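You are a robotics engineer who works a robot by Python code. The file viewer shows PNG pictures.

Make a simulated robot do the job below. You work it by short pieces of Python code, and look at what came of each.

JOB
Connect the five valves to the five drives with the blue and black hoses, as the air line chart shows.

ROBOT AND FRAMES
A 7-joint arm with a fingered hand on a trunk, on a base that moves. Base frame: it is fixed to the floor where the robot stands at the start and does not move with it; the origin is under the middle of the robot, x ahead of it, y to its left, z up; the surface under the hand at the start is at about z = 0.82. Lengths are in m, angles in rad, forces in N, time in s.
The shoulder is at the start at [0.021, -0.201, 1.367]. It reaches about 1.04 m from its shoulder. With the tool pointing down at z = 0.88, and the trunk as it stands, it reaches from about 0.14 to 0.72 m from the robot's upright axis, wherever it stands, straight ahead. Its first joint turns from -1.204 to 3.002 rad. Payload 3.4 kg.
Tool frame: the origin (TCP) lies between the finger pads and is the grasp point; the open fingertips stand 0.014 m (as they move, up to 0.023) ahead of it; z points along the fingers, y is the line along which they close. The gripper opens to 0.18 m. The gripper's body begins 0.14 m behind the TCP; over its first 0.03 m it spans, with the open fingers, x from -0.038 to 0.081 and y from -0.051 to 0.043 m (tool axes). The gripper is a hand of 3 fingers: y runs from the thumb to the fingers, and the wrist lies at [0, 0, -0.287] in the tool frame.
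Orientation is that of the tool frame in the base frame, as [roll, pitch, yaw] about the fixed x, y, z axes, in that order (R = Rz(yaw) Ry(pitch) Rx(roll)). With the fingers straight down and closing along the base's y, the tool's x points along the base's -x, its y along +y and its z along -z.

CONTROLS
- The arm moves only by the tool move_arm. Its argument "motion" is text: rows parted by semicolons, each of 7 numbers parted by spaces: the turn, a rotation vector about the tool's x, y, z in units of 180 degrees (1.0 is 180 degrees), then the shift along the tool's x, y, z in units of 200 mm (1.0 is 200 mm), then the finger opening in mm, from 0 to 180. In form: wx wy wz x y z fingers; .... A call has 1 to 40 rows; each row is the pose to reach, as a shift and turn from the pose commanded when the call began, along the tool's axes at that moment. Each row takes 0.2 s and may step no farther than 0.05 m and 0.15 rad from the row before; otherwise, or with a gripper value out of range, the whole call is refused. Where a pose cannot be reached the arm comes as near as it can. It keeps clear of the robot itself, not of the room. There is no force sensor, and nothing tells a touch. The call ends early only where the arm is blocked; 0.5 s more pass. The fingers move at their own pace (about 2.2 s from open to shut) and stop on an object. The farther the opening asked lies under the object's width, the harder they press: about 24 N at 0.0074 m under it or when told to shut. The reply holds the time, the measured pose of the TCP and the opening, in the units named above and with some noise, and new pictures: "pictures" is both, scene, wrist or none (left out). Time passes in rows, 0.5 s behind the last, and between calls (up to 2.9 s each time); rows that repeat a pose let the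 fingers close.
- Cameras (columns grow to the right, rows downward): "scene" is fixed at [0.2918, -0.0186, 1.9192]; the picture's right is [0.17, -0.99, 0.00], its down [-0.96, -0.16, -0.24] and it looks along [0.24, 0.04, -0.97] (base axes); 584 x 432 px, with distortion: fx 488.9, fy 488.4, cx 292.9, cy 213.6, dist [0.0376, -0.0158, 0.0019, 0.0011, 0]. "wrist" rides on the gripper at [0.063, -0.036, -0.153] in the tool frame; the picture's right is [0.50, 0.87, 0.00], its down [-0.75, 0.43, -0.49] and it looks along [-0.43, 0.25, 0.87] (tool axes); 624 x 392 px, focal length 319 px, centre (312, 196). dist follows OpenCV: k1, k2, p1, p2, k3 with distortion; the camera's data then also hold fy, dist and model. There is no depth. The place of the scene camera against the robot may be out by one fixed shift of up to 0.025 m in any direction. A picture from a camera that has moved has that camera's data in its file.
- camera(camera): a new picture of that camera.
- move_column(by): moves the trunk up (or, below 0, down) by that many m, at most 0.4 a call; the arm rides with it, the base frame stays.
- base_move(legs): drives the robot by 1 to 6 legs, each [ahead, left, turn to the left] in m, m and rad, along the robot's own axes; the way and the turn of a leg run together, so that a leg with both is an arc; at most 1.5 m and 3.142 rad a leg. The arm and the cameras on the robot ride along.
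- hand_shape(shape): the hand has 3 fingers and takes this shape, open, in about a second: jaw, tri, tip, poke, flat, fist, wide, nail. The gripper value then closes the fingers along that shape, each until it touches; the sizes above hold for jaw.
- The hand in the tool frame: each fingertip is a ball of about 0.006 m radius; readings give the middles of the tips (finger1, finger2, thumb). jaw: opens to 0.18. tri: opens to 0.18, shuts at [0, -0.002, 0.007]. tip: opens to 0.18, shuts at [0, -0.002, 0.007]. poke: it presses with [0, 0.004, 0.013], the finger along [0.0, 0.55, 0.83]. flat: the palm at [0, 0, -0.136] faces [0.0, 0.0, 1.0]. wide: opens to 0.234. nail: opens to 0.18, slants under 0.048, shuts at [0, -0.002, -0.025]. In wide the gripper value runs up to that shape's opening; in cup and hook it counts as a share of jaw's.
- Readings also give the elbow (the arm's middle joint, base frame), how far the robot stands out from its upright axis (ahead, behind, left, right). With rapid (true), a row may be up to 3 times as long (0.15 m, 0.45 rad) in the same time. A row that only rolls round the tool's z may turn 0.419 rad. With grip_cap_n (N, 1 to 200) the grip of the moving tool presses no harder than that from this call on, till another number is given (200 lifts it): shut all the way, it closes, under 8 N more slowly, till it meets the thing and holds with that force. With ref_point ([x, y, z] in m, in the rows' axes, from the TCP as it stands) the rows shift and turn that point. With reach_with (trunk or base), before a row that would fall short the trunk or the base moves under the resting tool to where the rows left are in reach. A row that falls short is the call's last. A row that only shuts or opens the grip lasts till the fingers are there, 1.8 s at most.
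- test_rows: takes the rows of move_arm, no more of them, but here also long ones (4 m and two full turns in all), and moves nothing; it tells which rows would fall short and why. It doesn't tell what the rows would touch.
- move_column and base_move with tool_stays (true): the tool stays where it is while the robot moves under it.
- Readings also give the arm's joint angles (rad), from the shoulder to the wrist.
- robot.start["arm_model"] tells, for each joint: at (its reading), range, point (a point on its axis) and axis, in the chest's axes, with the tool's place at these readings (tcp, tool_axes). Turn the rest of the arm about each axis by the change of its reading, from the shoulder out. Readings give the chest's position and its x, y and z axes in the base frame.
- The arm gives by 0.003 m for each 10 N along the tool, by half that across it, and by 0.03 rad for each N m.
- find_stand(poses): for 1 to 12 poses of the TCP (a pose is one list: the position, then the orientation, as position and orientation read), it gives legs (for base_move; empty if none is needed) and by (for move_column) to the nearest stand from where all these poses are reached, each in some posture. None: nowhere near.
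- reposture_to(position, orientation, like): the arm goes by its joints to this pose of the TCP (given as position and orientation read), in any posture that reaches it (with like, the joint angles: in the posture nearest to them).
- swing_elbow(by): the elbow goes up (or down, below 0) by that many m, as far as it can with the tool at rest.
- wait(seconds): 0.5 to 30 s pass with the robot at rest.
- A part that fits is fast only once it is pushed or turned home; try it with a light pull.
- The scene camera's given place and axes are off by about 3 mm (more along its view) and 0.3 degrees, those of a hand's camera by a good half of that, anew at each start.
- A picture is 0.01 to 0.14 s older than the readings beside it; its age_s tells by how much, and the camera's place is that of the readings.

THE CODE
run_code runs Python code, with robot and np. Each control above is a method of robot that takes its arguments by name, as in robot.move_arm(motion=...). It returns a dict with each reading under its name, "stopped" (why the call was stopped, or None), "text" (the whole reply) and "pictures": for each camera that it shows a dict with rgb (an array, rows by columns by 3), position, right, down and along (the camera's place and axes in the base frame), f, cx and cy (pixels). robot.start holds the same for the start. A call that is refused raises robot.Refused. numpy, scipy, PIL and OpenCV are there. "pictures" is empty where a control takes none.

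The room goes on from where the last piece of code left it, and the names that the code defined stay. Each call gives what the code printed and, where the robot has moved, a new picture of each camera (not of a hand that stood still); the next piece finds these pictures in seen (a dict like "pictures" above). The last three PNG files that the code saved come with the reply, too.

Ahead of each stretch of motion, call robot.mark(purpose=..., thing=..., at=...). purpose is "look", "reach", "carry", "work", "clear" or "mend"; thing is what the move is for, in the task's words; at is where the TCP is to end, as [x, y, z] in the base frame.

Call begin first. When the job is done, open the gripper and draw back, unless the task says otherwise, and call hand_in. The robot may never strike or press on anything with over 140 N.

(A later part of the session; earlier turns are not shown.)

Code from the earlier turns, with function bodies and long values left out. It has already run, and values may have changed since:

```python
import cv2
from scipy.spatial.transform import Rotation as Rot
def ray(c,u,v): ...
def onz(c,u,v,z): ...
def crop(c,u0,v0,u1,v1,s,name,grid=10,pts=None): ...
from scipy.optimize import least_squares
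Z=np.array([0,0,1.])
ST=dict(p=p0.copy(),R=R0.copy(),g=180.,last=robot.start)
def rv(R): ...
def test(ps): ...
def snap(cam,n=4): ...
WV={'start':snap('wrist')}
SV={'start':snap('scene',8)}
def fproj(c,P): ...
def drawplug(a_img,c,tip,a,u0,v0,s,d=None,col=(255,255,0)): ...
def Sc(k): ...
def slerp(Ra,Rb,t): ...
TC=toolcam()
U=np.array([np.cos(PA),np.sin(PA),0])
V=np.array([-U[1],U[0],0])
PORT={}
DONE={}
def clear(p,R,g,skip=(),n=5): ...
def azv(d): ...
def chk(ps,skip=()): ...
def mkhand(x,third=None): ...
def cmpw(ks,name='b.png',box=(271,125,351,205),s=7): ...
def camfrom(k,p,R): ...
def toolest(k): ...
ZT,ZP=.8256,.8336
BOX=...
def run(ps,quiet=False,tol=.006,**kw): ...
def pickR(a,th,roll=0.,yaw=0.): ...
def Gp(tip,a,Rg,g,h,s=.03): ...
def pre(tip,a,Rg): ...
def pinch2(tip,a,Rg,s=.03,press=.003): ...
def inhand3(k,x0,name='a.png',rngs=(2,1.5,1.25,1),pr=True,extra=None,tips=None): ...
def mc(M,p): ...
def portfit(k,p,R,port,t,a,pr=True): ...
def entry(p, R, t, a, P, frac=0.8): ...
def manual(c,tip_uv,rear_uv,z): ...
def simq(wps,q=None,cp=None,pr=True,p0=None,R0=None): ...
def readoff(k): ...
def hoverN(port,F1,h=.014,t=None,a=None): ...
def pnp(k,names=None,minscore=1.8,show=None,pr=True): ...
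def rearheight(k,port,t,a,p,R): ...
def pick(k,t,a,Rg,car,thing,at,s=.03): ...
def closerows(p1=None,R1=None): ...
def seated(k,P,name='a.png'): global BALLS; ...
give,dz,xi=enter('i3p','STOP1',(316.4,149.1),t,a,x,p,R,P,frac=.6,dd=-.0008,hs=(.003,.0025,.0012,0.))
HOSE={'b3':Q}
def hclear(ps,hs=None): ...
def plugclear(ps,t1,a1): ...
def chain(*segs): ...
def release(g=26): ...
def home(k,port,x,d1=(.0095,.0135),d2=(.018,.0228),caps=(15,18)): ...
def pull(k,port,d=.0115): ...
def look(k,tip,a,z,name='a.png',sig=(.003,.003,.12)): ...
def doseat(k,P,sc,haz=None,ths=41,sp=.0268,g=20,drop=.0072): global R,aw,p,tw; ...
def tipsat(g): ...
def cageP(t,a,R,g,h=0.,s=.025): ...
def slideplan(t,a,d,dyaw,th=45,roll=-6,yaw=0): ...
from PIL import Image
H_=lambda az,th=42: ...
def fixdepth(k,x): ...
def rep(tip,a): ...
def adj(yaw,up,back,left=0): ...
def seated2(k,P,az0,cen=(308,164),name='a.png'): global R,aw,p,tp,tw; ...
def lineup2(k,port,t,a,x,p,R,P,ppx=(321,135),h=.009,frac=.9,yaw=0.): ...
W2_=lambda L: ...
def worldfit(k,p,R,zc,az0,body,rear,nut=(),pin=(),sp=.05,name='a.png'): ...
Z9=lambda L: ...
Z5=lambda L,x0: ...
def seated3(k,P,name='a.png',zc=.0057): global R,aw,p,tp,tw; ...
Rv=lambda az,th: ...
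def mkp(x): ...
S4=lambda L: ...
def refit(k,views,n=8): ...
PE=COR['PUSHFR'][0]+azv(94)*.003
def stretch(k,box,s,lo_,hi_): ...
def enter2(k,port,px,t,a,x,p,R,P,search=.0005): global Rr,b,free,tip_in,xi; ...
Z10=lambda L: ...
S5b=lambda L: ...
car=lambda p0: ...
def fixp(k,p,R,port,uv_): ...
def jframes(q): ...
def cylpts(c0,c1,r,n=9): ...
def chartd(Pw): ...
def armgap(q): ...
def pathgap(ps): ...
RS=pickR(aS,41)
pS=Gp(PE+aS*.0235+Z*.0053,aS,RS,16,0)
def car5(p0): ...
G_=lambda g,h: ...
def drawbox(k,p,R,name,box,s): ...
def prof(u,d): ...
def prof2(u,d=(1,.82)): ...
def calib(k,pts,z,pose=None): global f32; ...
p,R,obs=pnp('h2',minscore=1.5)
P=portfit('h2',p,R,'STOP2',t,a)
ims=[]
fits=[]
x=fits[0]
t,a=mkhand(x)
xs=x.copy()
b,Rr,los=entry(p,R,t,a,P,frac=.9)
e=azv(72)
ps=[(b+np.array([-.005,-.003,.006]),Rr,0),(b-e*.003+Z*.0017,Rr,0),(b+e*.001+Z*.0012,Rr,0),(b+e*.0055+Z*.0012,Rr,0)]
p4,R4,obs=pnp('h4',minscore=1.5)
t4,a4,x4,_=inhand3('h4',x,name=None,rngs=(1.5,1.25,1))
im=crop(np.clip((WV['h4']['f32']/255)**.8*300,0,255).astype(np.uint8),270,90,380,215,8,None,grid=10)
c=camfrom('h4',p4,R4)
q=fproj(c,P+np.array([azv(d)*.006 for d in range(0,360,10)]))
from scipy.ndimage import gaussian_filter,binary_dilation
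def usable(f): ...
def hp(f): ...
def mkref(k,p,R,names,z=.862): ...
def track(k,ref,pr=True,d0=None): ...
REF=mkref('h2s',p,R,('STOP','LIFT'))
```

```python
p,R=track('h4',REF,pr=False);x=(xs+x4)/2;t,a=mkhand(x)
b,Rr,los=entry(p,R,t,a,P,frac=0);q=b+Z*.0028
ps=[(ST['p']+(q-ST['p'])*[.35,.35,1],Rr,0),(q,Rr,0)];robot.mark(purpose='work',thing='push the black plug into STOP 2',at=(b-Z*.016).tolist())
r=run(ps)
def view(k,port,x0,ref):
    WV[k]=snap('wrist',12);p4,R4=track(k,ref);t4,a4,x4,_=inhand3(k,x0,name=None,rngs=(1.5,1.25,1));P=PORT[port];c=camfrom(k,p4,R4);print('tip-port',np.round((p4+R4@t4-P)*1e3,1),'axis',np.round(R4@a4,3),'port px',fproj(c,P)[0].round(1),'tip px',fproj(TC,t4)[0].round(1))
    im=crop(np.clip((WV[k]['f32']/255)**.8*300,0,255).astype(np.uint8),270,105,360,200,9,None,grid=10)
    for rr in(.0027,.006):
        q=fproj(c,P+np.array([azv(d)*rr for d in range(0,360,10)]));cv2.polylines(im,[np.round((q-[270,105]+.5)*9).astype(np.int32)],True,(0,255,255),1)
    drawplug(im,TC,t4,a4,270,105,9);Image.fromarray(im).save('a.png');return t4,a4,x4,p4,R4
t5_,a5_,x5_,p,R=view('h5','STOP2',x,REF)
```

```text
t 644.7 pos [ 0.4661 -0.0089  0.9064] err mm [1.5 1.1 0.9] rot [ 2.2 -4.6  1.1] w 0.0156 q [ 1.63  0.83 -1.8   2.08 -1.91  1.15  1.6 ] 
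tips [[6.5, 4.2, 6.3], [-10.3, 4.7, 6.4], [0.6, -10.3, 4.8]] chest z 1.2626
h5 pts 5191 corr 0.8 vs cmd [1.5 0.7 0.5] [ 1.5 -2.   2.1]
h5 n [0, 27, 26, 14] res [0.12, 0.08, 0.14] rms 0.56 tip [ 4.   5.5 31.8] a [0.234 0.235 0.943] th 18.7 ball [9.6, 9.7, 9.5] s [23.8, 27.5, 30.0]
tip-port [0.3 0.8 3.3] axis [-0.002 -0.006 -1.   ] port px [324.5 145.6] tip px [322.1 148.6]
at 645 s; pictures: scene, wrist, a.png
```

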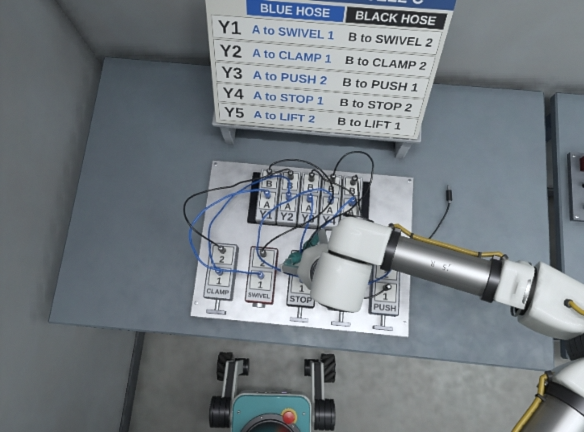

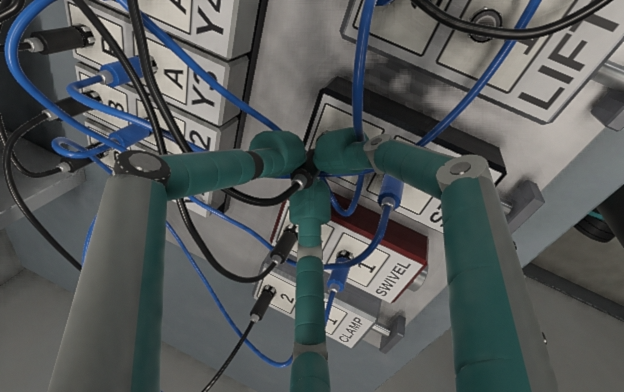

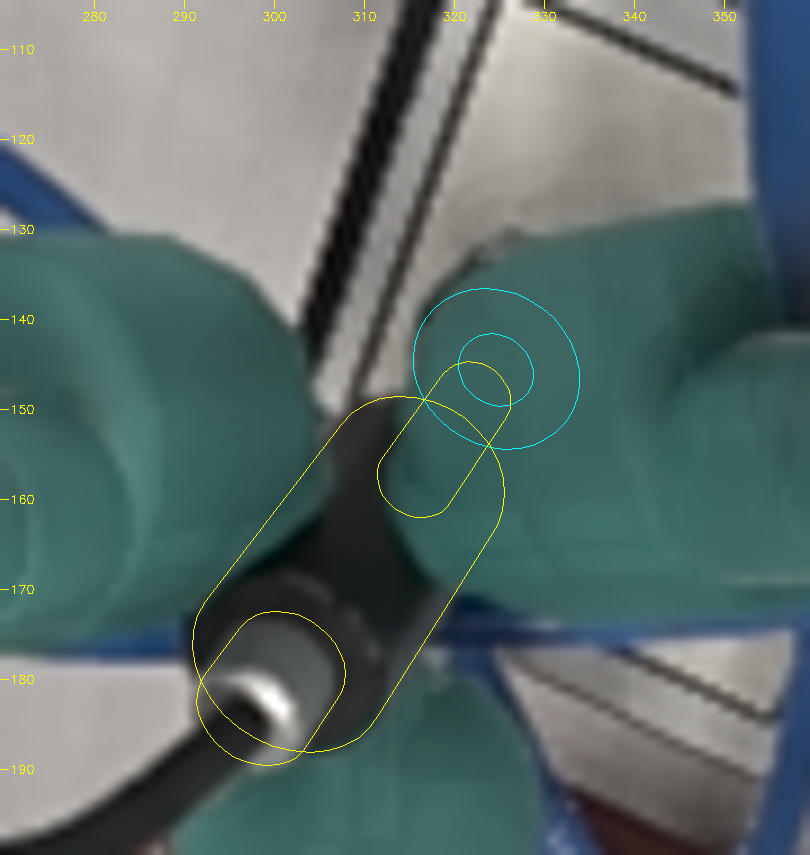

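```python
pnp_rings=pnp;CURREF=REF
def pnp(k,names=None,minscore=1.8,show=None,pr=True):
    if CURREF is None: return pnp_rings(k,names,minscore,show,pr)
    return (*track(k,CURREF,pr),{})
x=(x+x5_)/2;t,a=mkhand(x);px=tuple(fproj(TC,t)[0]);print(px);WV['h2']=WV['h5'];WV['h2']=WV.pop('h2')
ok=enter2('is2b','STOP2',px,t,a,x,p,R,P,search=.0008);print(ok)
```

```text
(np.float64(321.87466900077635), np.float64(148.551527995924))
t 646.9 pos [ 0.4652 -0.0108  0.8976] err mm [ 1.  -0.8  1.5] rot [ 2.2 -4.6  1.1] w 0.0152 q [ 1.62  0.83 -1.82  2.08 -1.93  1.13  1.61] 
tips [[7.5, 3.3, 5.2], [-10.3, 4.7, 6.4], [0.6, -10.3, 4.8]] chest z 1.2667
is2b n [0, 28, 24, 14] res [0.22, -0.13, 0.15] rms 0.64 tip [ 3.9  5.2 30.8] a [0.217 0.225 0.95 ] th 17.5 ball [9.9, 10.1, 9.5] s [24.0, 26.4, 28.9]
give mm [-0.9 -1.1  1.1] plug moved in hand [-0.1 -0.2 -0.9] [ 0.4  0.  -1.1] tip-port [-0.8 -0.6 -3.9] twist [-4.  0.  8.]
is2b rear disc px [301.9 178.6] depth of pin mm 5.4 miss 1.2
True
at 647 s; pictures: scene, wrist, b.png
```

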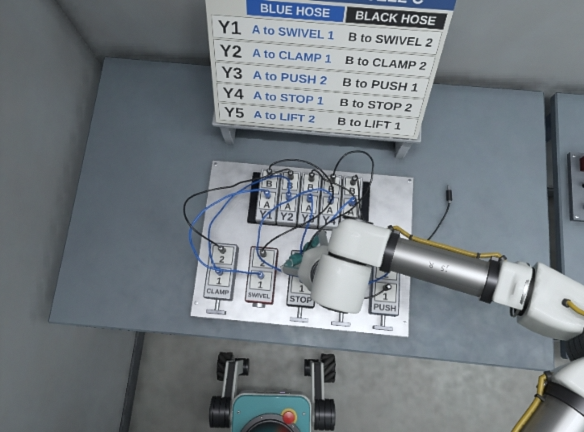

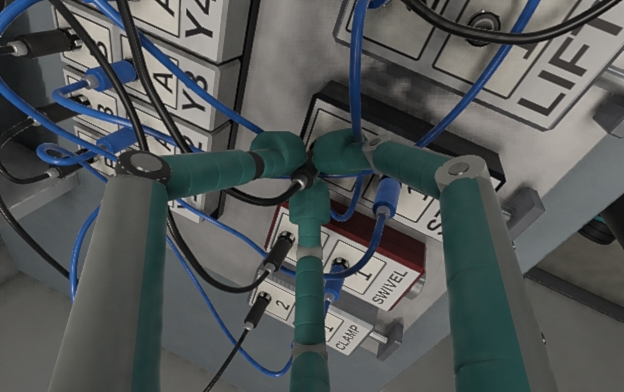

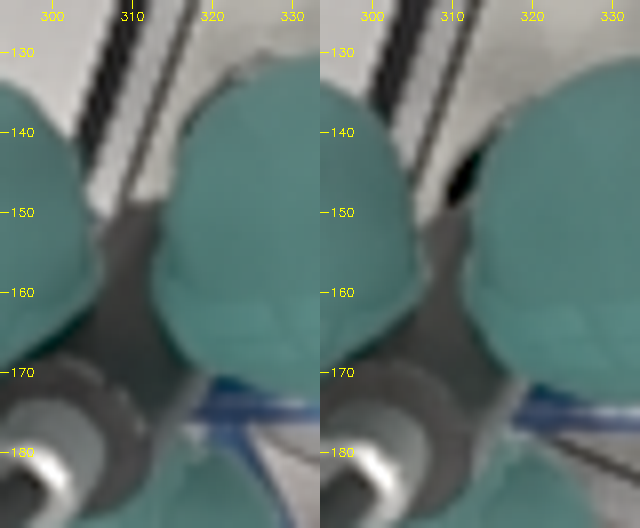

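```python
b=b+np.array([.0004,.0005,0])
ok=home('s2b','STOP2',xi);print(ok)
```

```text
j1s2b give [-0.8 -1.1  4.4] twist [-6.  4. 15.]
js2b give [-1.  -1.3  7.3] twist [-4.  4. 13.]
js2b n [0, 23, 32, 14] res [-0.02, -0.05, 0.11] rms 0.52 tip [ 5.2  6.3 28.9] a [0.301 0.271 0.914] th 23.4 ball [8.8, 8.8, 8.5] s [22.6, 27.3, 26.8]
score 25.4 tip px [324.4 149.4]
tip-port [ -2.2  -1.6 -14.3]
js2b rear disc px [299.3 181.3] depth of pin mm 13.4 miss 0.6
True
at 648 s; pictures: scene, wrist, a.png
```

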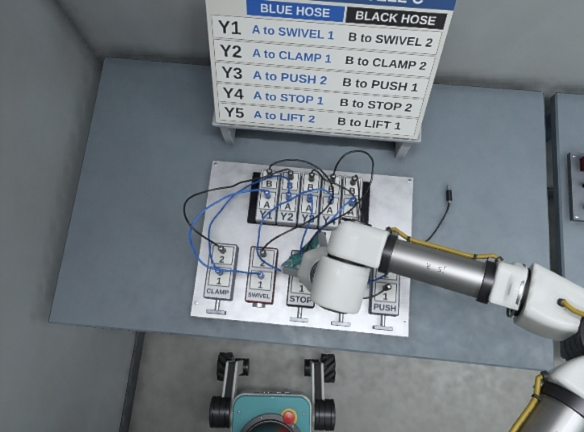

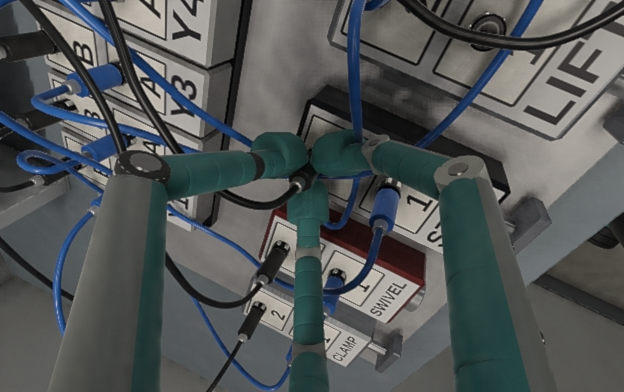

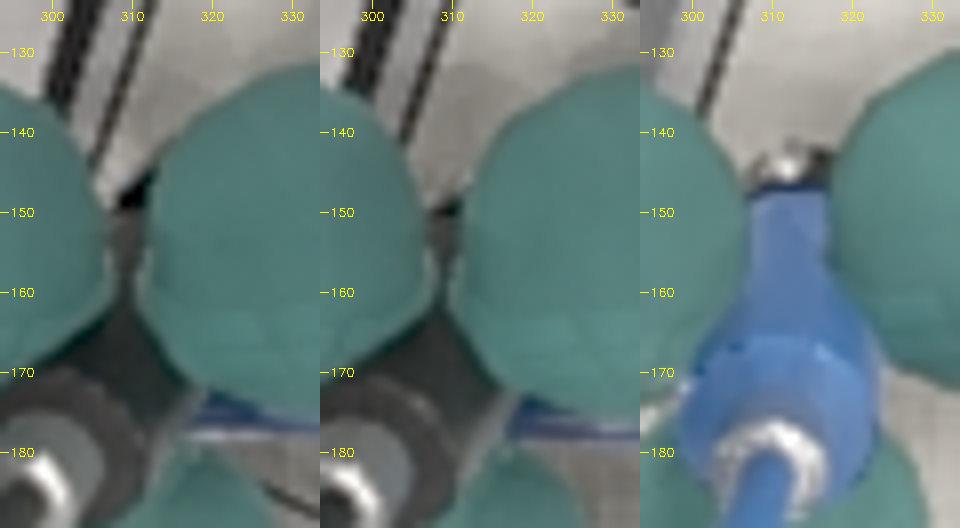

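```python
pull('ks2b','STOP2',.0105)
p3,R3=track('ks2b',REF);t2,a2,x2,im=inhand3('ks2b',x,name=None,rngs=(2,1.5,1));rearheight('ks2b','STOP2',t2,a2,p3,R3)
SV['s2b']=snap('scene',8)
Image.fromarray(crop(SV['s2b']['rgb'],400,160,490,260,9,None,grid=10)).save('a.png')
```

```text
ks2b give [-0.4 -1.3 -2.6] twist [-1.  3. 14.]
ks2b pts 4737 corr 0.78 vs cmd [ 1.1 -0.6 -2.1] [-1.   2.8  0.2]
ks2b n [0, 20, 23, 12] res [0.36, -0.03, 0.16] rms 0.83 tip [ 3.2  4.  33.3] a [0.224 0.173 0.959] th 16.3 ball [9.9, 9.9, 8.5] s [25.9, 28.7, 29.4]
ks2b rear disc px [302.3 178.8] depth of pin mm 14.0 miss 0.6
at 649 s; pictures: scene, wrist, b.png, a.png
```

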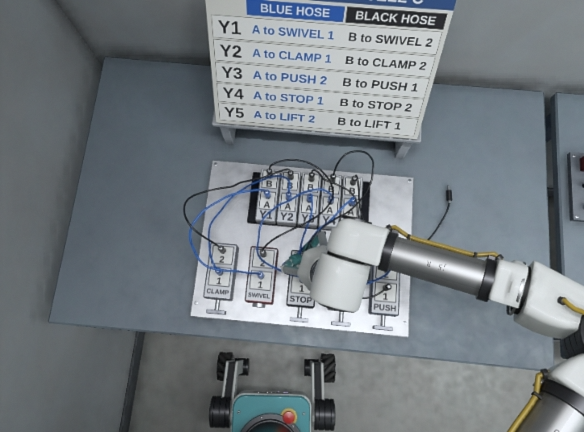

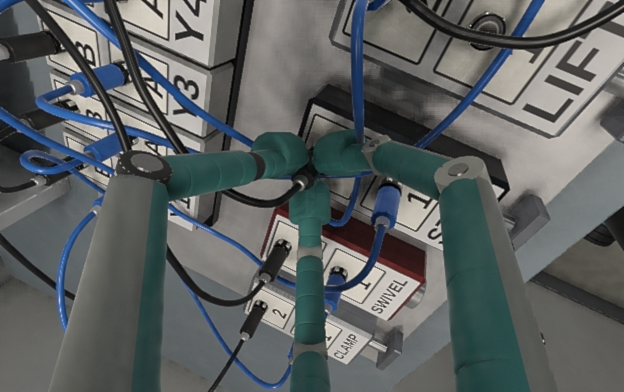

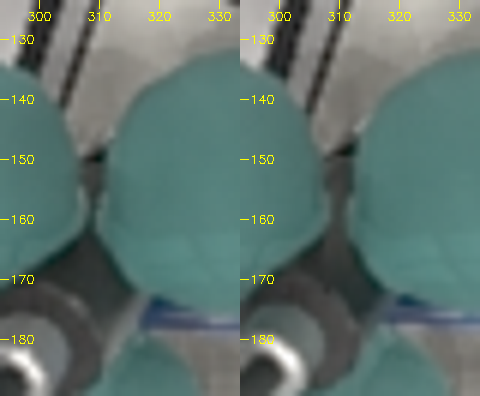

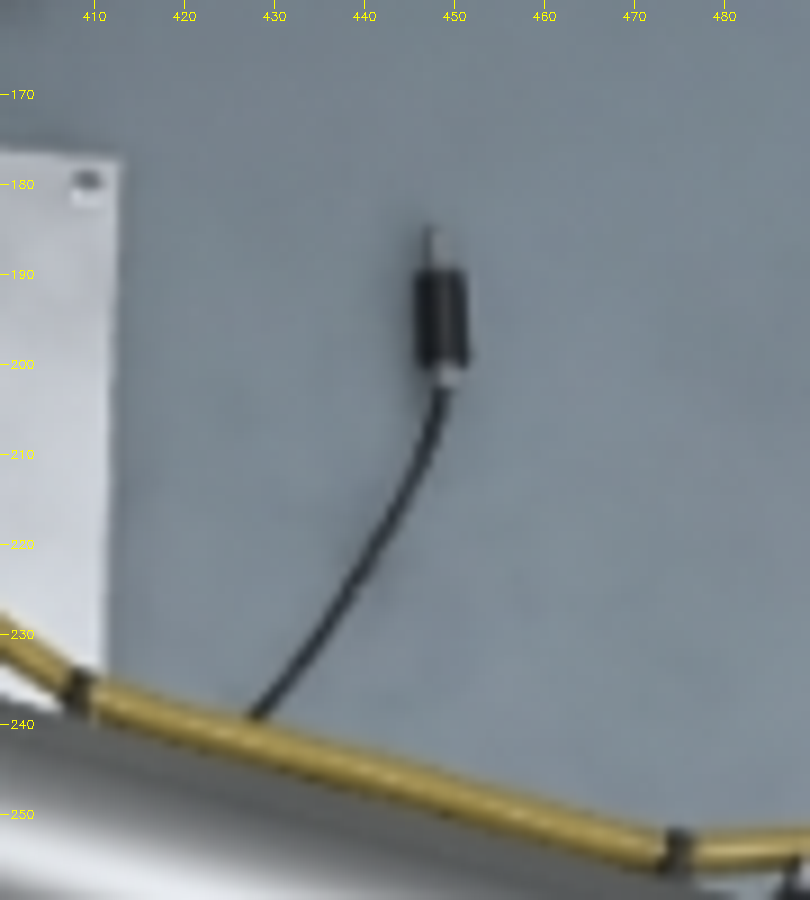

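```python
DONE['STOP2']='black';CURREF=None
t1,a1=manual(Sc('s2b'),(448.0,184.6),(449.2,202.7),ZT);az1=np.degrees(np.arctan2(a1[1],a1[0]));print(t1,az1)
p0,R0=ST['p'].copy(),ST['R'].copy()
for th in (44,47,50):
  for yaw in (0,-10,-18):
    Rg=pickR(a1,th,0,yaw);pp=Gp(t1,a1,Rg,16,-.003,.03)
    W=[(p0+Z*.13,R0,26),(np.array([.55,-.17,1.04]),Rv(280,85),26),(np.array([.63,-.28,.96]),Rv(335,62),26),(pp,Rg,26)]
    q,w=simq(W,pr=False)
    W2=[(pp+Z*.05,Rg,11),(np.array([.64,-.31,.92]),Rv(320,52),11),(np.array([.595,-.29,.935]),Rv(275,52),11),(np.array([.545,-.275,.935]),Rv(228,52),11),(np.array([.512,-.23,.917]),Rv(184,44),11),(pS+Z*.012,RS,11)]
    q2,w2=simq(W2,q=q,pr=False,p0=pp,R0=Rg)
    print(th,yaw,np.round(q,2),round(w,2),np.round(q2,2),round(w2,2),clear(pp,Rg,24,('table',),1))
```

```text
[ 0.6956 -0.3062  0.8256] 8.408496995701212
44 0 [ 1.5   1.28 -1.97  1.71 -2.47  0.47 -1.02] 0.39 [ 1.49  0.63 -2.16  0.71 -0.79  1.89  1.41] 0.07 [(40.0, 'plate', 'T.1.3')]
44 -10 [ 1.51  1.22 -1.97  1.78 -2.62  0.69 -0.73] 0.25 [ 1.49  0.63 -2.17  0.71 -0.79  1.89  1.41] 0.07 [(31.9, 'plate', 'T.1.5')]
44 -18 [ 1.52  1.16 -1.98  1.8  -2.65  0.85 -0.56] 0.21 [ 1.49  0.63 -2.17  0.71 -0.79  1.89  1.41] 0.07 [(26.6, 'plate', 'T.1.7')]
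47 0 [ 1.53  1.26 -1.99  1.68 -2.31  0.48 -1.16] 0.4 [ 1.49  0.63 -2.16  0.71 -0.79  1.89  1.41] 0.07 [(40.6, 'plate', 'T.1.3')]
47 -10 [ 1.53  1.21 -1.98  1.74 -2.49  0.68 -0.83] 0.38 [ 1.49  0.63 -2.17  0.71 -0.79  1.89  1.41] 0.07 [(33.4, 'plate', 'T.1.5')]
47 -18 [ 1.54  1.16 -1.97  1.76 -2.54  0.83 -0.65] 0.33 [ 1.49  0.63 -2.17  0.71 -0.79  1.89  1.41] 0.07 [(28.5, 'plate', 'T.1.5')]
50 0 [ 1.54  1.25 -1.99  1.64 -2.17  0.51 -1.29] 0.4 [ 1.49  0.63 -2.17  0.71 -0.79  1.89  1.41] 0.07 [(41.3, 'plate', 'T.1.2')]
50 -10 [ 1.55  1.2  -1.98  1.7  -2.36  0.68 -0.94] 0.4 [ 1.49  0.63 -2.17  0.71 -0.79  1.89  1.41] 0.07 [(34.6, 'plate', 'T.1.3')]
50 -18 [ 1.55  1.15 -1.97  1.72 -2.43  0.82 -0.74] 0.4 [ 1.49  0.63 -2.17  0.71 -0.79  1.89  1.41] 0.07 [(30.3, 'plate', 'T.1.3')]
at 649 s; pictures: none, as the robot has not moved
```

```python
W=[(p0+[0,-.002,.05],R0,26),(p0+[.004,-.015,.11],R0,26),(np.array([.495,-.075,1.05]),slerp(R0,Rv(280,85),.4),26)]
ps=chain(release(24),(W,dict(vmax=.04,wmax=.12)));s=test(ps);print(len(ps),s[:30],chk(ps[3:],skip=('plugSTOP2',)),[clear(*q,('plugSTOP2','fSTOP2'),1)[0] for q in ps[:5]])
if s.startswith('every'):
    robot.mark(purpose='clear',thing='black plug in STOP 2',at=ps[-1][0].tolist());r=run(ps)
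    SV['k1b']=snap('scene',6);WV['l6']=snap('wrist',6)
    Image.fromarray(crop(WV['l6']['rgb'],150,60,500,330,3,None,grid=20)).save('a.png')
```

```text
11 every row is in reach
fingerti (22.2, 'plugSTOP1', 'F1.0.3', 0) [(9.6, 'STOP', 'F1.0.0'), (9.3, 'STOP', 'F1.0.0'), (20.4, 'plugSTOP1', 'F1.0.5'), (22.2, 'plugSTOP1', 'F1.0.3'), (41.4, 'plugSTOP1', 'F1.0.0')]
t 652.2 pos [ 0.4976 -0.0743  1.052 ] err mm [2.6 0.7 2. ] rot [ 5.1 -0.9  1.3] w 0.0265 q [ 1.81  0.93 -1.68  1.92 -1.5   1.43  0.92] 
tips [[17.3, 10.0, 6.4], [-16.5, 10.2, 7.3], [-0.5, -20.0, 7.3]] chest z 1.2758
at 652 s; pictures: scene, wrist, a.png
```

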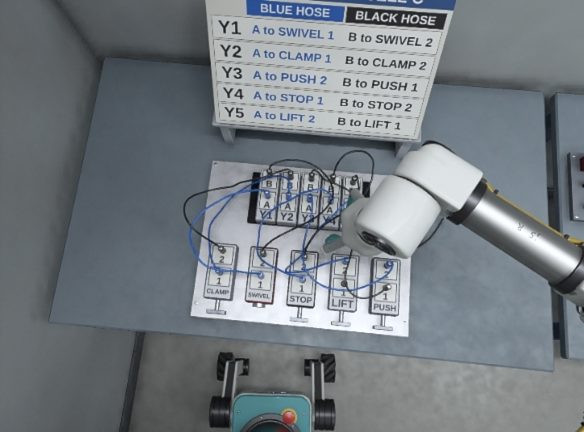

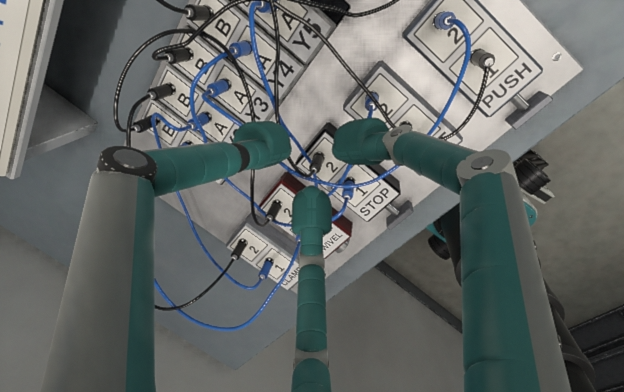

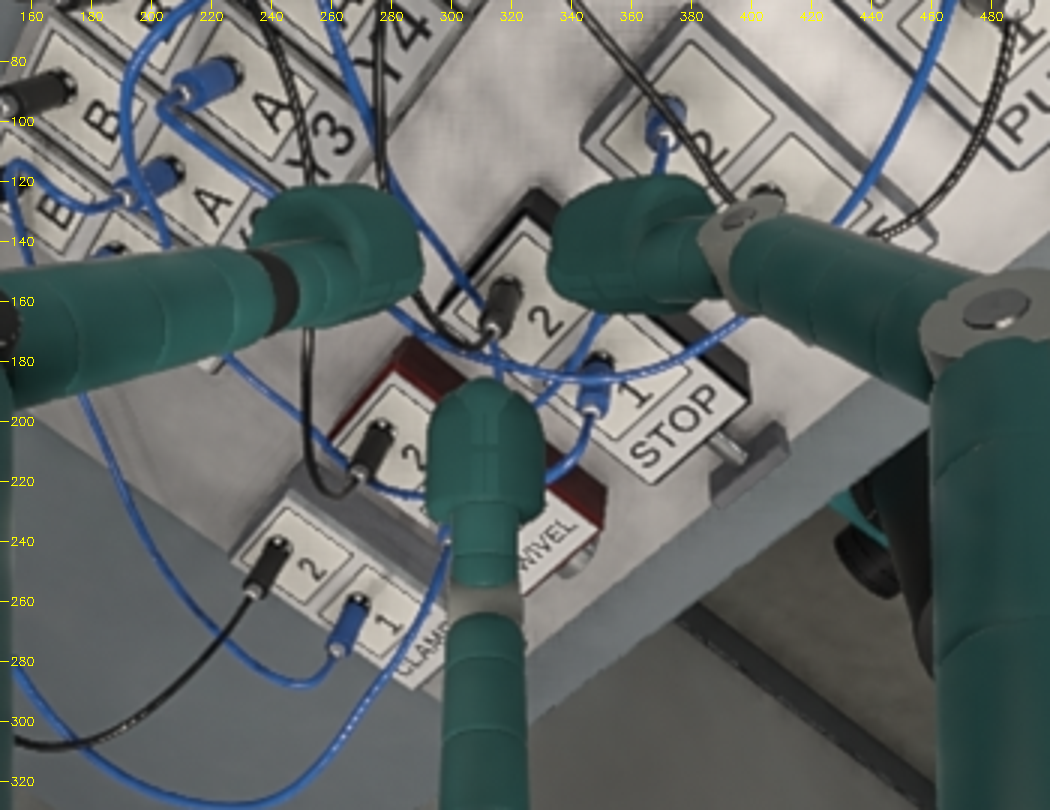

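```python
Rg=pickR(a1,46,0,-10);ppre=pre(t1,a1,Rg)
W=[(np.array([.55,-.18,1.035]),Rv(290,82),26),(np.array([.63,-.285,.95]),Rv(338,60),26),(ppre,Rg,26)]
ps=chain((W,dict(vmax=.04,wmax=.12)));s=test(ps);print(len(ps),s[:30],chk(ps),min(pathgap(ps)),[(h[0],float(h[1])) for h in hclear(ps) if h[1]<25])
if s.startswith('every'):
    robot.mark(purpose='reach',thing='free plug of the black hose from Y5B',at=ppre.tolist());r=run(ps)
    WV['k1f']=snap('wrist');t,a=look('k1f',t1,a1,ZT);SV['k1f']=snap('scene',8)
    Image.fromarray(crop(SV['k1f']['rgb'],270,135,450,320,5,None,grid=10)).save('b.png')
```

```text
19 every row is in reach
fingerti (19.5, 'table', 'T.0.3', 18) 155 []
t 656.6 pos [ 0.659  -0.3107  0.8547] err mm [1.  1.4 1.1] rot [ 4.9  1.8 -4.8] w 0.0266 q [ 1.54  1.24 -1.95  1.81 -2.51  0.73 -0.82] 
tips [[17.3, 10.0, 6.4], [-16.5, 10.2, 7.3], [-0.5, -20.0, 7.3]] chest z 1.2762
region score 35.6 [-1.3  0.4] -1.1
edges [[14, 46, 26]] rms 0.34
plug [ 0.6943 -0.3057  0.8256] 8.0 edge step mm [-0.   0.2]
at 657 s; pictures: scene, wrist, a.png, b.png
```

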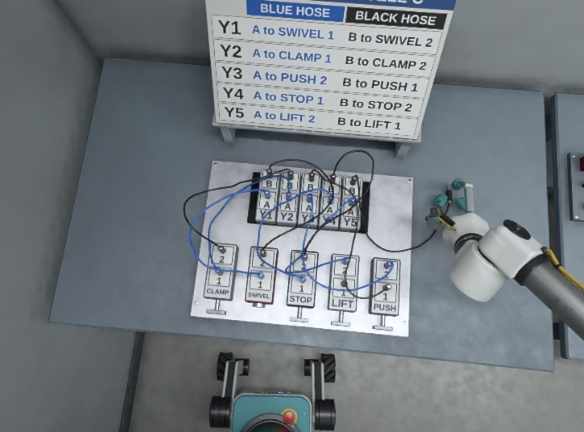

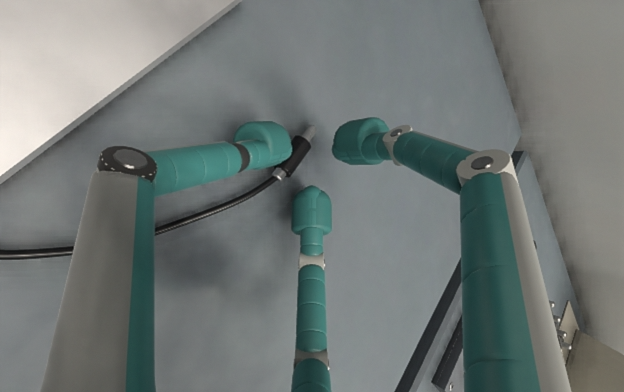

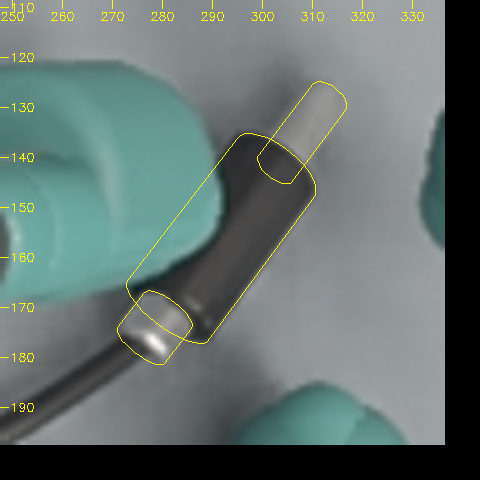

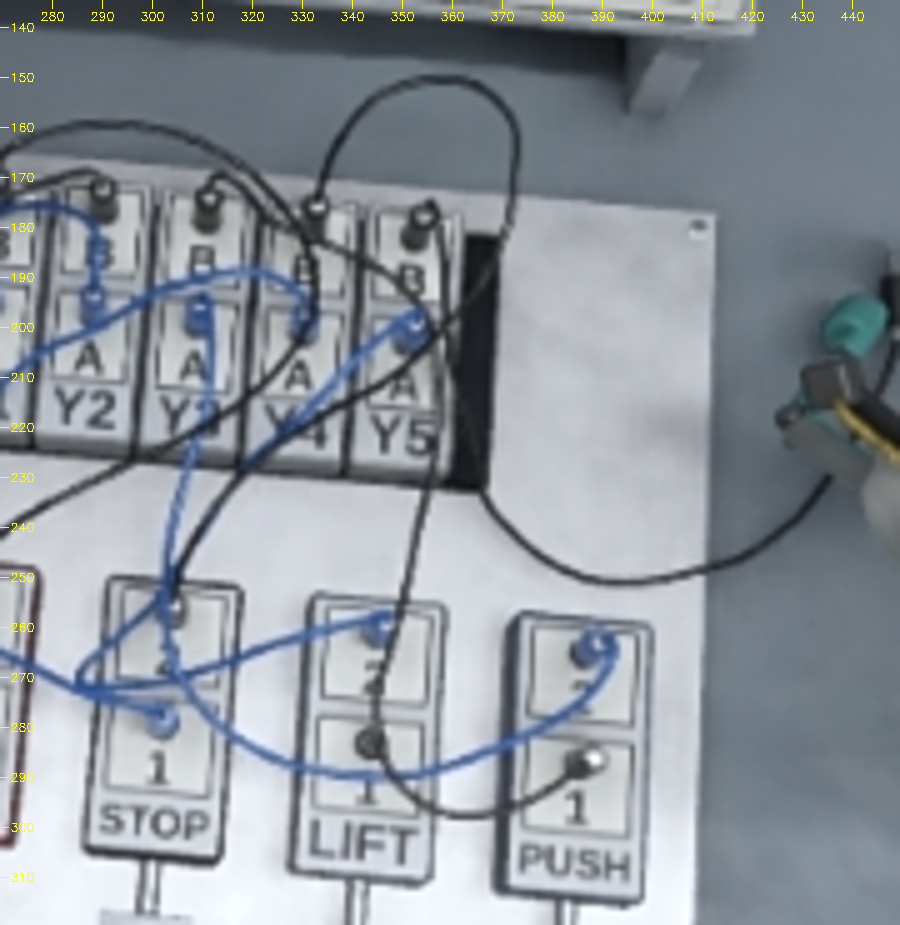

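```python
Rg=pickR(a,46,0,-10)
def car1(p0): return [(np.array([.663,-.322,.885]),Rv(348,49),11),(np.array([.63,-.345,.925]),Rv(305,52),11),(np.array([.572,-.325,.935]),Rv(255,52),11),(np.array([.53,-.275,.93]),Rv(212,50),11),(np.array([.512,-.23,.917]),Rv(184,44),11),(pS+Z*.012,RS,11)]
pn=pinch2(t,a,Rg,s=.029);ps=chain(pn,[(pn[-1][0]+Z*h,Rg,11) for h in(.004,.013)],(car1(pn[-1][0]),dict(vmax=.035,wmax=.12)));print(len(ps),min(pathgap(ps)),plugclear(pn[:3],t,a))
res=pick('k1f',t,a,Rg,car1,'black plug of the Y5B hose',pS+Z*.012,s=.029)
if res: tipT,aT,xh,p,R=res;print(xh)
```

```text
38 34 (np.float64(3.0), 2, 'T.0.0', np.int64(26))
38 every row is in reach (13.9, 'plugPUSH2', 'F1.0.0', 28)
t 658.3 pos [ 0.6678 -0.3072  0.8358] err mm [2.  2.6 4. ] rot [ 8.5 -1.8  4.5] w 0.0171 q [ 1.54  1.19 -2.    1.76 -2.54  0.7  -0.76] 
tips [[6.6, 3.8, 5.3], [-9.6, 6.7, 5.7], [0.3, -11.7, 5.9]] chest z 1.2719
score 52.4 edges [[0, 35, 26]] rms 0.33
centre [-4.9 -2.6  7.2] tip [13.6  4.2 25.7] a [0.6831 0.2539 0.6848] theta 46.4 ball dist [10.5, 10.4, 10.5] s [18.9, 28.9, 26.7] pinch above axis 1.2
t 665.8 pos [ 0.5055 -0.21    0.8898] err mm [ 0.5 -1.7  0.2] rot [ 2.6  0.9 -1.6] w 0.0133 q [ 1.36  0.65 -1.84  0.69 -1.02  1.96  1.48] 
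tips [[7.7, 3.6, 6.2], [-9.7, 7.3, 6.2], [0.0, -12.0, 6.5]] chest z 1.2763
score 54.9 edges [[0, 39, 29]] rms 0.41
centre [-6.2 -3.  10.2] tip [11.1  5.9 29. ] a [0.6406 0.33   0.6933] theta 46.1 ball dist [13.6, 11.5, 11.4] s [18.7, 28.6, 28.6] pinch above axis 3.9
rings [] res None vs cmd [ 0.3 -1.2  0.4] [ 2.5  1.7 -2. ]
[-0.0062 -0.003   0.0102 -0.0345  0.8042]
at 667 s; pictures: scene, wrist, b.png
```

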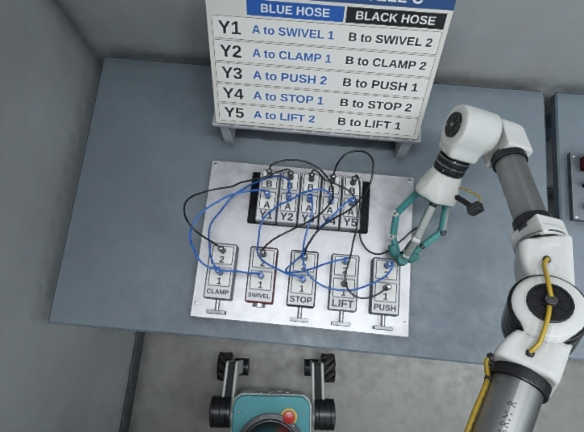

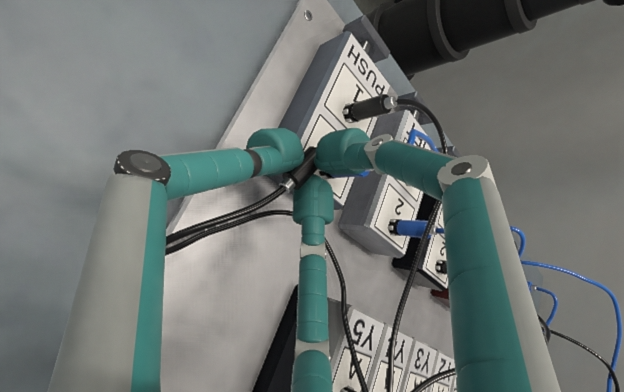

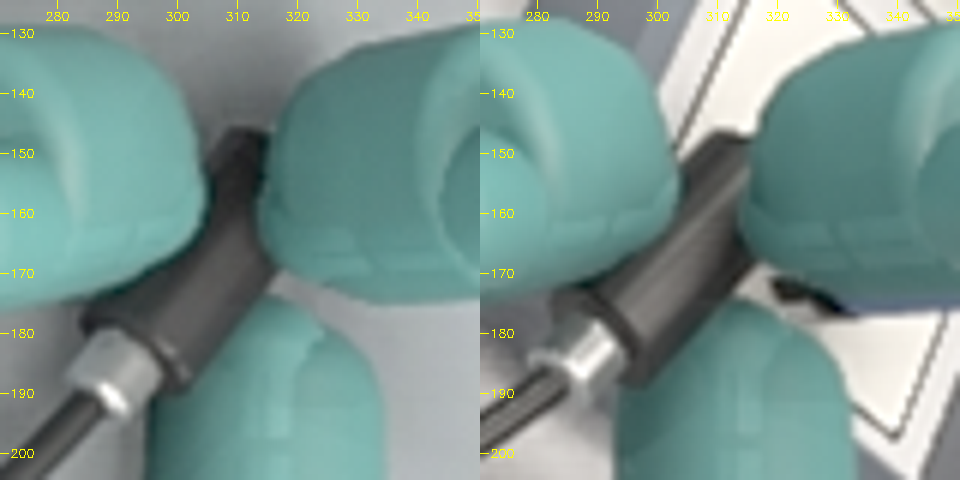

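```python
tipT,aT,xh=fixdepth('ak1f',xh);print(xh)
ok=doseat('k1f',PE,.0218,166,sp=.0275,drop=.0082);print(ok)
cmpw(['sk4f','sk5b','sk5f','sk1f'],'b.png',s=4)
```

```text
depth -2.4 dist [11.6, 11.8, 10.1] s [17.6, 27.6, 27.5]
[-0.0053 -0.0035  0.0081 -0.0345  0.8042]
hand az 166 plug [-0.97  0.21  0.09] pinch s 27.5 back -1.0
every row is in reach [(4.2, 'PUSH', 'F2.0.0'), (11.6, 'plugPUSH2', 'F1.0.0'), (11.8, 'fPUSH2', 'F1.0.0')]
t 672.0 pos [ 0.5057 -0.2054  0.8719] err mm [1.9 0.8 2.8] rot [ 3.1 -1.7 -1.8] w 0.0199 q [ 1.34  0.62 -1.85  0.65 -1.03  1.94  1.44] 
tips [[13.1, 6.9, 6.1], [-12.5, 7.3, 7.1], [-0.8, -15.6, 7.3]] chest z 1.2763
rings [] res None vs cmd [0.8 0.7 2.8] [ 2.7 -1.7 -1.2]
score 20.3 az 167.1 hand az 166.0 pitch 1.1 support s,left [26.6  1.7] balls s,left,up [[18.0, -0.2, 11.2], [32.3, -13.2, -5.7], [32.6, 12.5, -6.9]]
True
at 673 s; pictures: scene, wrist, a.png, b.png
```

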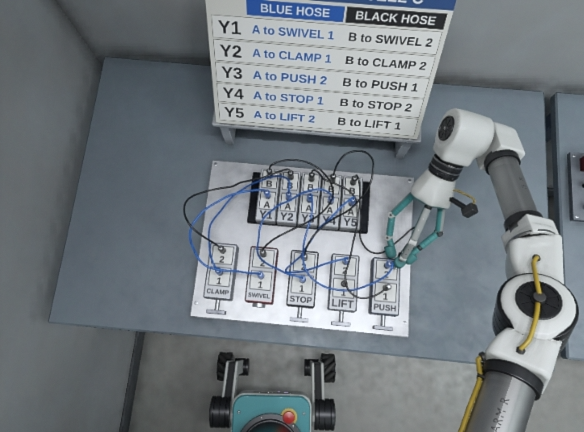

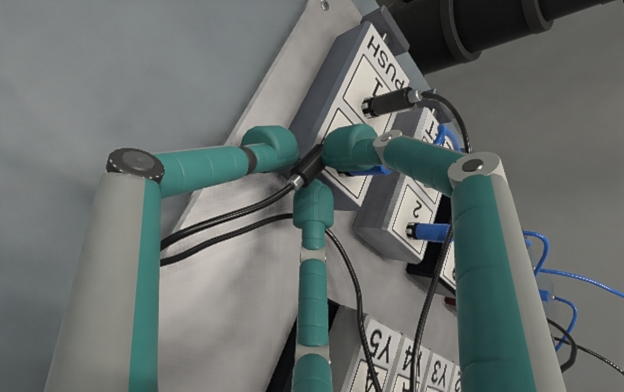

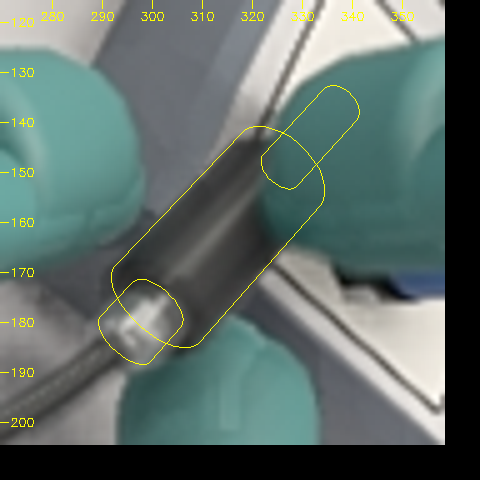

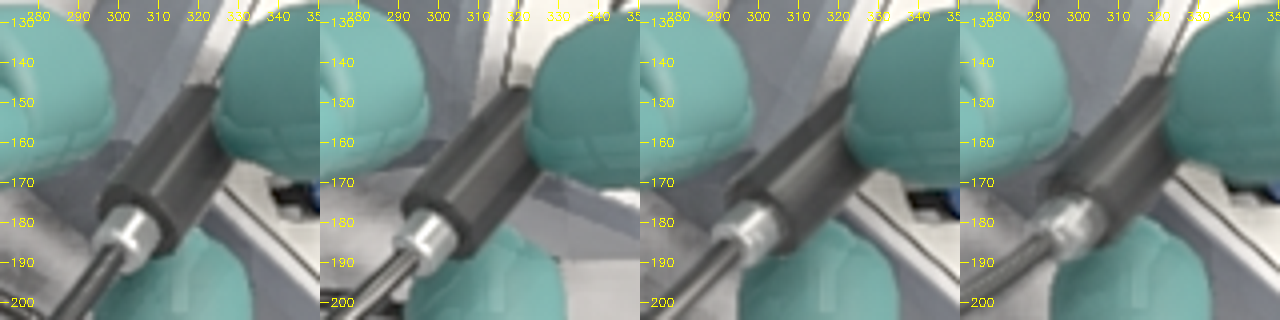

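```python
WV['sk1g']=snap('wrist',6);tw,aw,p,R=seated('sk1g',PE)
cmpw(['sk4f','sk5f','sk1f','sk1g'],'b.png',s=4)
```

```text
rings [] res None vs cmd [0.8 0.6 2.9] [ 2.7 -1.7 -1.2]
score 33.9 az 165.8 hand az 166.0 pitch -0.1 support s,left [24.9  1.4] balls s,left,up [[16.7, -0.3, 11.4], [30.3, -13.5, -5.8], [31.1, 12.2, -7.0]]
at 673 s; pictures: a.png, b.png
```

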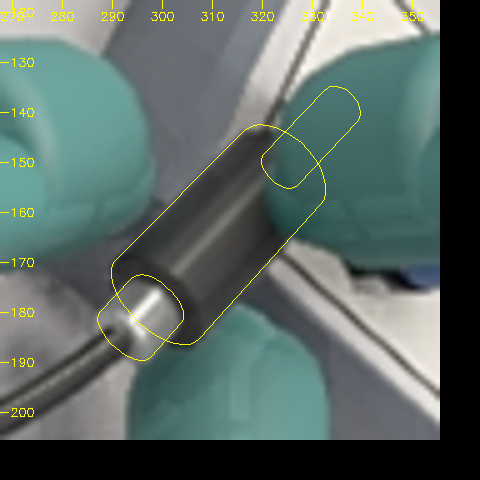

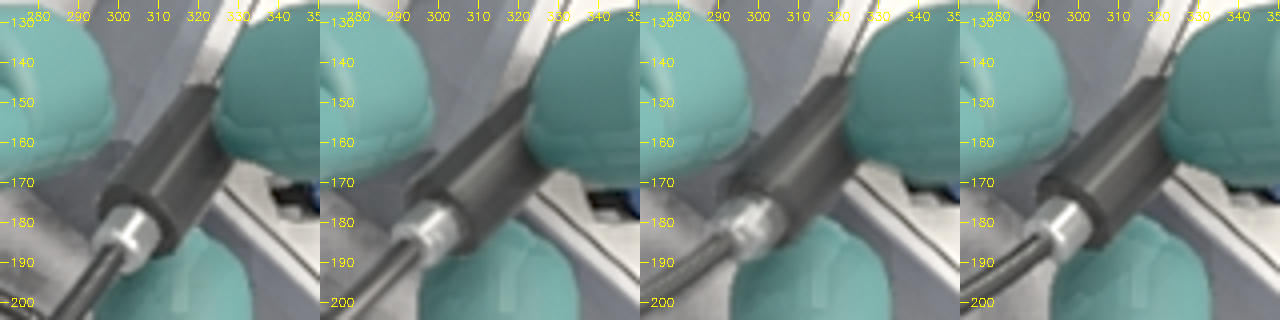

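```python
def ovh(k,pose,box,s,ks=('k3','b4')):
    c=camfrom(k,*pose);im=crop(WV[k]['rgb'],*box,s,None,grid=20)
    for n in ks:
        H=HOSE[n];ok=(H-c['position'])@c['along']>.03
        for q in fproj(c,H[ok])[::2]: cv2.circle(im,tuple(np.round((q-box[:2]+.5)*s).astype(int).tolist()),2,(255,0,0) if n[0]=='k' else(255,255,0),-1)
    return im
pl6=track('l6',REF)
A=ovh('hs2',track('hs2',REF),(380,0,624,170),3);B=ovh('l6',pl6,(300,0,520,170),3);C=ovh('sk1g',(p,R),(340,60,500,230),3)
Image.fromarray(np.hstack([A,B,C])).save('a.png')
c=Sc('k1f');box=(310,235,405,310);s=10;im=crop(SV['k1f']['rgb'],*box,s,None,grid=10)
for n in('k3','b4'):
    for q in fproj(c,HOSE[n])[::2]: cv2.circle(im,tuple(np.round((q-box[:2]+.5)*s).astype(int).tolist()),2,(255,0,0) if n[0]=='k' else(255,255,0),-1)
Image.fromarray(im).save('b.png')
```

```text
l6 pts 2715 corr 0.61 vs cmd [ 0.3 -4.   0.8] [19.1 -1.4 -3.6]
hs2 pts 4764 corr 0.85 vs cmd [-0.  -0.8  0.7] [4.5 3.6 2.9]
at 673 s; pictures: a.png, b.png
```

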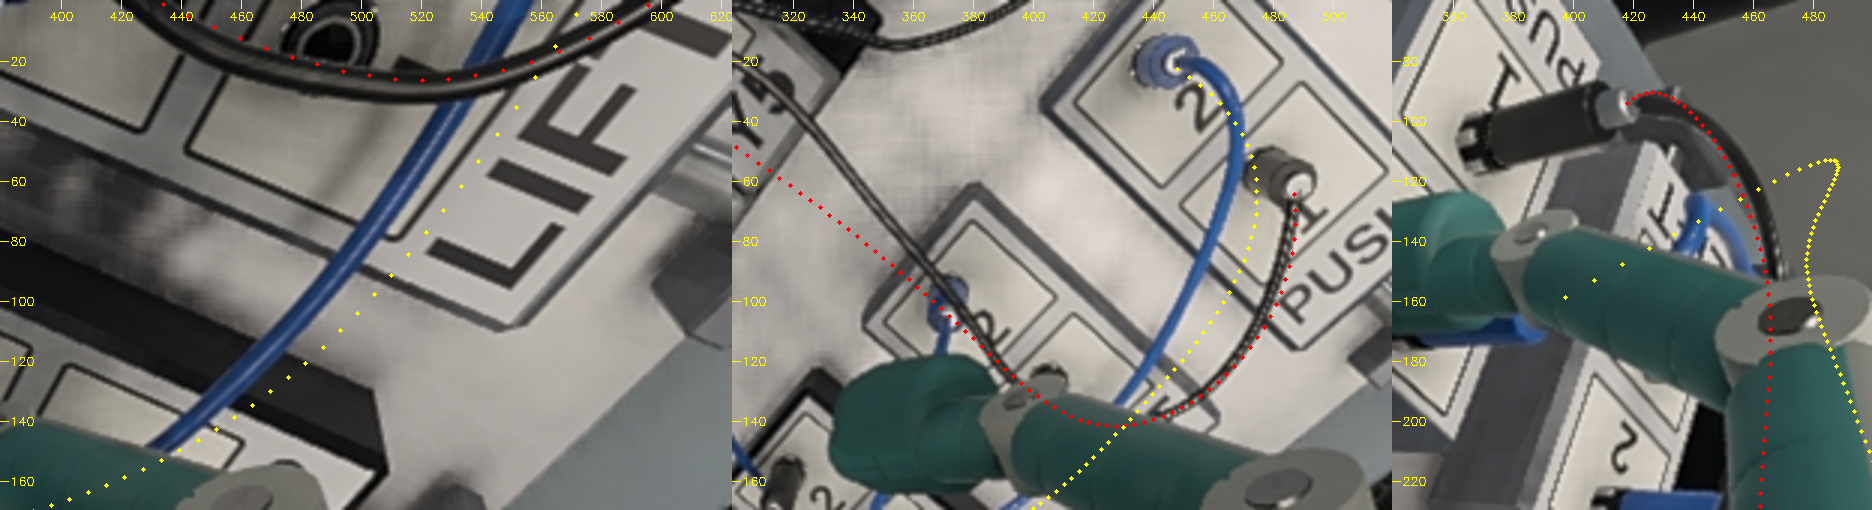

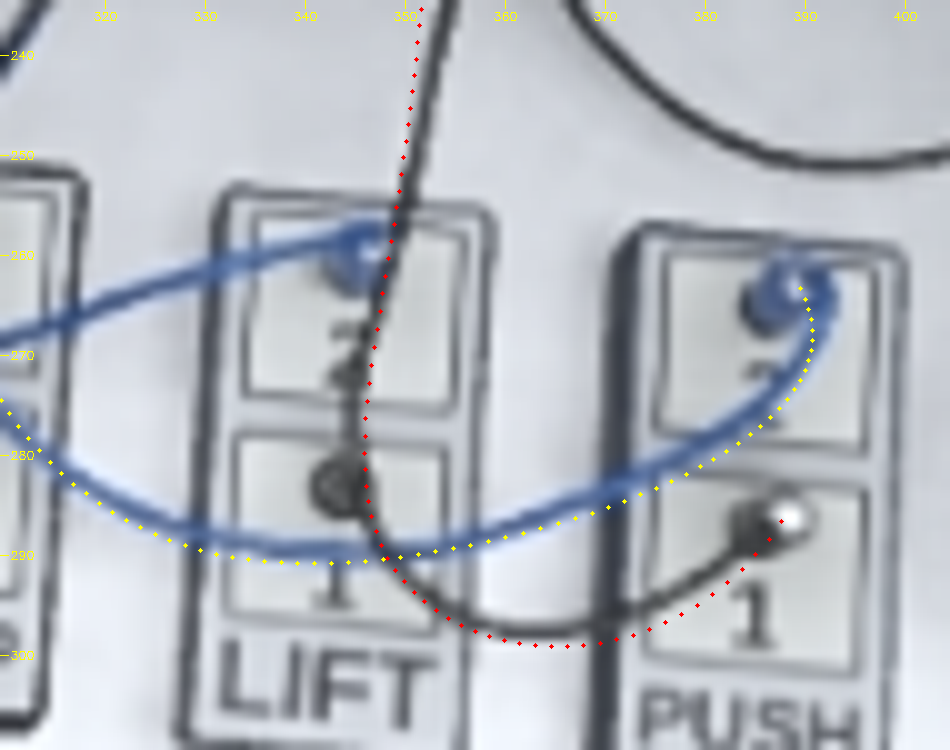

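```python
pl6=pnp_rings('l6',minscore=9,pr=False)[:2]
refit('b4',[(Sc('k1f'),np.array([(310,200),(310,218),(306,236),(303,252),(304,267),(309,275),(315,280),(322,285),(330,288.3),(340,289.6),(350,289.3),(360,286.8),(370,283.3),(380,278.5),(388,272),(392,265)])),(camfrom('l6',*pl6),np.array([(450,20),(462,26),(468,45),(464,70),(452,98),(440,120),(430,135),(395,168),(375,180),(350,186),(325,183),(305,175),(285,163),(238,122),(215,105)])),(camfrom('sk1g',p,R),np.array([(440,126),(452,135),(457,148),(438,140)]))],n=9)
H=HOSE['b4'];d=np.linalg.norm((H-PORT['LIFT1'])[:,:2],axis=1);print('b4',np.round((H[d.argmin()]-PORT['LIFT1'])*1e3))
xc=np.array([-.001,-.0003,.0053,.02,.32]);tg,ag=mkhand(xc);cr=closerows();off=np.array([-.001,.016,0])
for F1 in (175,185,195,205):
    ph,Ri=hoverN('LIFT1',F1,.015,tg,ag)
    W=[(np.array([.512,-.208,.935]),Rv(168,54),0),(np.array([.495,-.17,1.0]),Rv(175,80),0),(ph+off+[.012,-.02,.095],slerp(Rv(175,80),Ri,.9),0),(ph+off+Z*.05,Ri,0),(ph+off,Ri,0)]
    ps=chain(cr,(W,dict(vmax=.035,wmax=.12)));n=len(cr);q,w=simq(W+[(ph-Z*.036,Ri,0)],pr=False)
    print(F1,len(ps),test(ps+[(ph-Z*.036,Ri,0)])[:60].split('\n')[0],np.round(q,2),chk(ps[n:]),clear(ph-Z*.029,Ri,12,('fLIFT1','LIFT'),2),clear(ph-Z*.029,Ri,24,('fLIFT1','LIFT'),1))
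    print('   ',[(h[0],float(h[1]),h[2],h[3]) for h in hclear(ps[n:]) if h[1]<12],[(h[0],float(h[1]),h[3]) for h in hclear([(ph-Z*.029,Ri,12)]) if h[1]<10])
```

```text
len 0.407 cost 25.9
b4 [[0.596, 0.002, 0.907], [0.574, -0.003, 0.933], [0.543, -0.006, 0.939], [0.509, -0.006, 0.932], [0.477, -0.003, 0.919], [0.446, -0.01, 0.907], [0.422, -0.032, 0.899], [0.411, -0.065, 0.894], [0.412, -0.1, 0.892], [0.423, -0.132, 0.898], [0.442, -0.161, 0.913], [0.464, -0.181, 0.92]]
b4 [-15.  -4.  22.]
175 18 every row is in reach [ 1.62  0.87 -1.92  2.23 -2.09  1.35  2.74] (14.7, 'plugPUSH2', 'F1.0.3', 0) [(28.1, 'plugLIFT2', 'F2.0.3'), (30.6, 'fLIFT2', 'F2.0.0')] [(26.6, 'plugLIFT2', 'F2.0.2')]
    [('b4', 11.1, 13, 'F1.0.2'), ('k3', 11.7, 13, 'T.0.0')] [('b4', 2.5, 'F1.0.3'), ('k3', 6.8, 'T.0.2')]
185 19 every row is in reach [ 1.64  0.92 -1.95  2.25 -2.09  1.27  2.54] (14.5, 'plugPUSH2', 'F1.0.3', 0) [(30.8, 'plugLIFT2', 'T.0.2'), (32.2, 'fLIFT2', 'T.0.0')] [(29.3, 'plugLIFT2', 'T.0.0')]
    [('b4', 11.2, 14, 'F1.0.2'), ('k3', 11.8, 14, 'T.0.0')] [('b4', 2.8, 'F1.0.3'), ('k3', 5.5, 'F1.0.3')]
195 19 every row is in reach [ 1.64  0.98 -1.94  2.25 -2.09  1.21  2.32] (14.7, 'plugPUSH2', 'F1.0.3', 0) [(27.5, 'plugLIFT2', 'T.0.5'), (30.5, 'fLIFT2', 'T.0.0')] [(26.1, 'plugLIFT2', 'T.0.2')]
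    [('b4', 11.4, 14, 'F1.0.2')] [('b4', 2.9, 'F1.0.3'), ('k3', 3.1, 'F1.0.5')]
205 20 every row is in reach [ 1.62  1.04 -1.93  2.25 -2.07  1.14  2.09] (14.6, 'plugPUSH2', 'F1.0.3', 0) [(23.1, 'plugLIFT2', 'T.0.7'), (28.9, 'fLIFT2', 'T.0.0')] [(21.9, 'plugLIFT2', 'T.0.5')]
    [('b4', 11.7, 15, 'F1.0.2')] [('b4', 3.0, 'F1.0.3'), ('k3', -0.5, 'F1.0.5')]
at 673 s; pictures: scene, wrist
```

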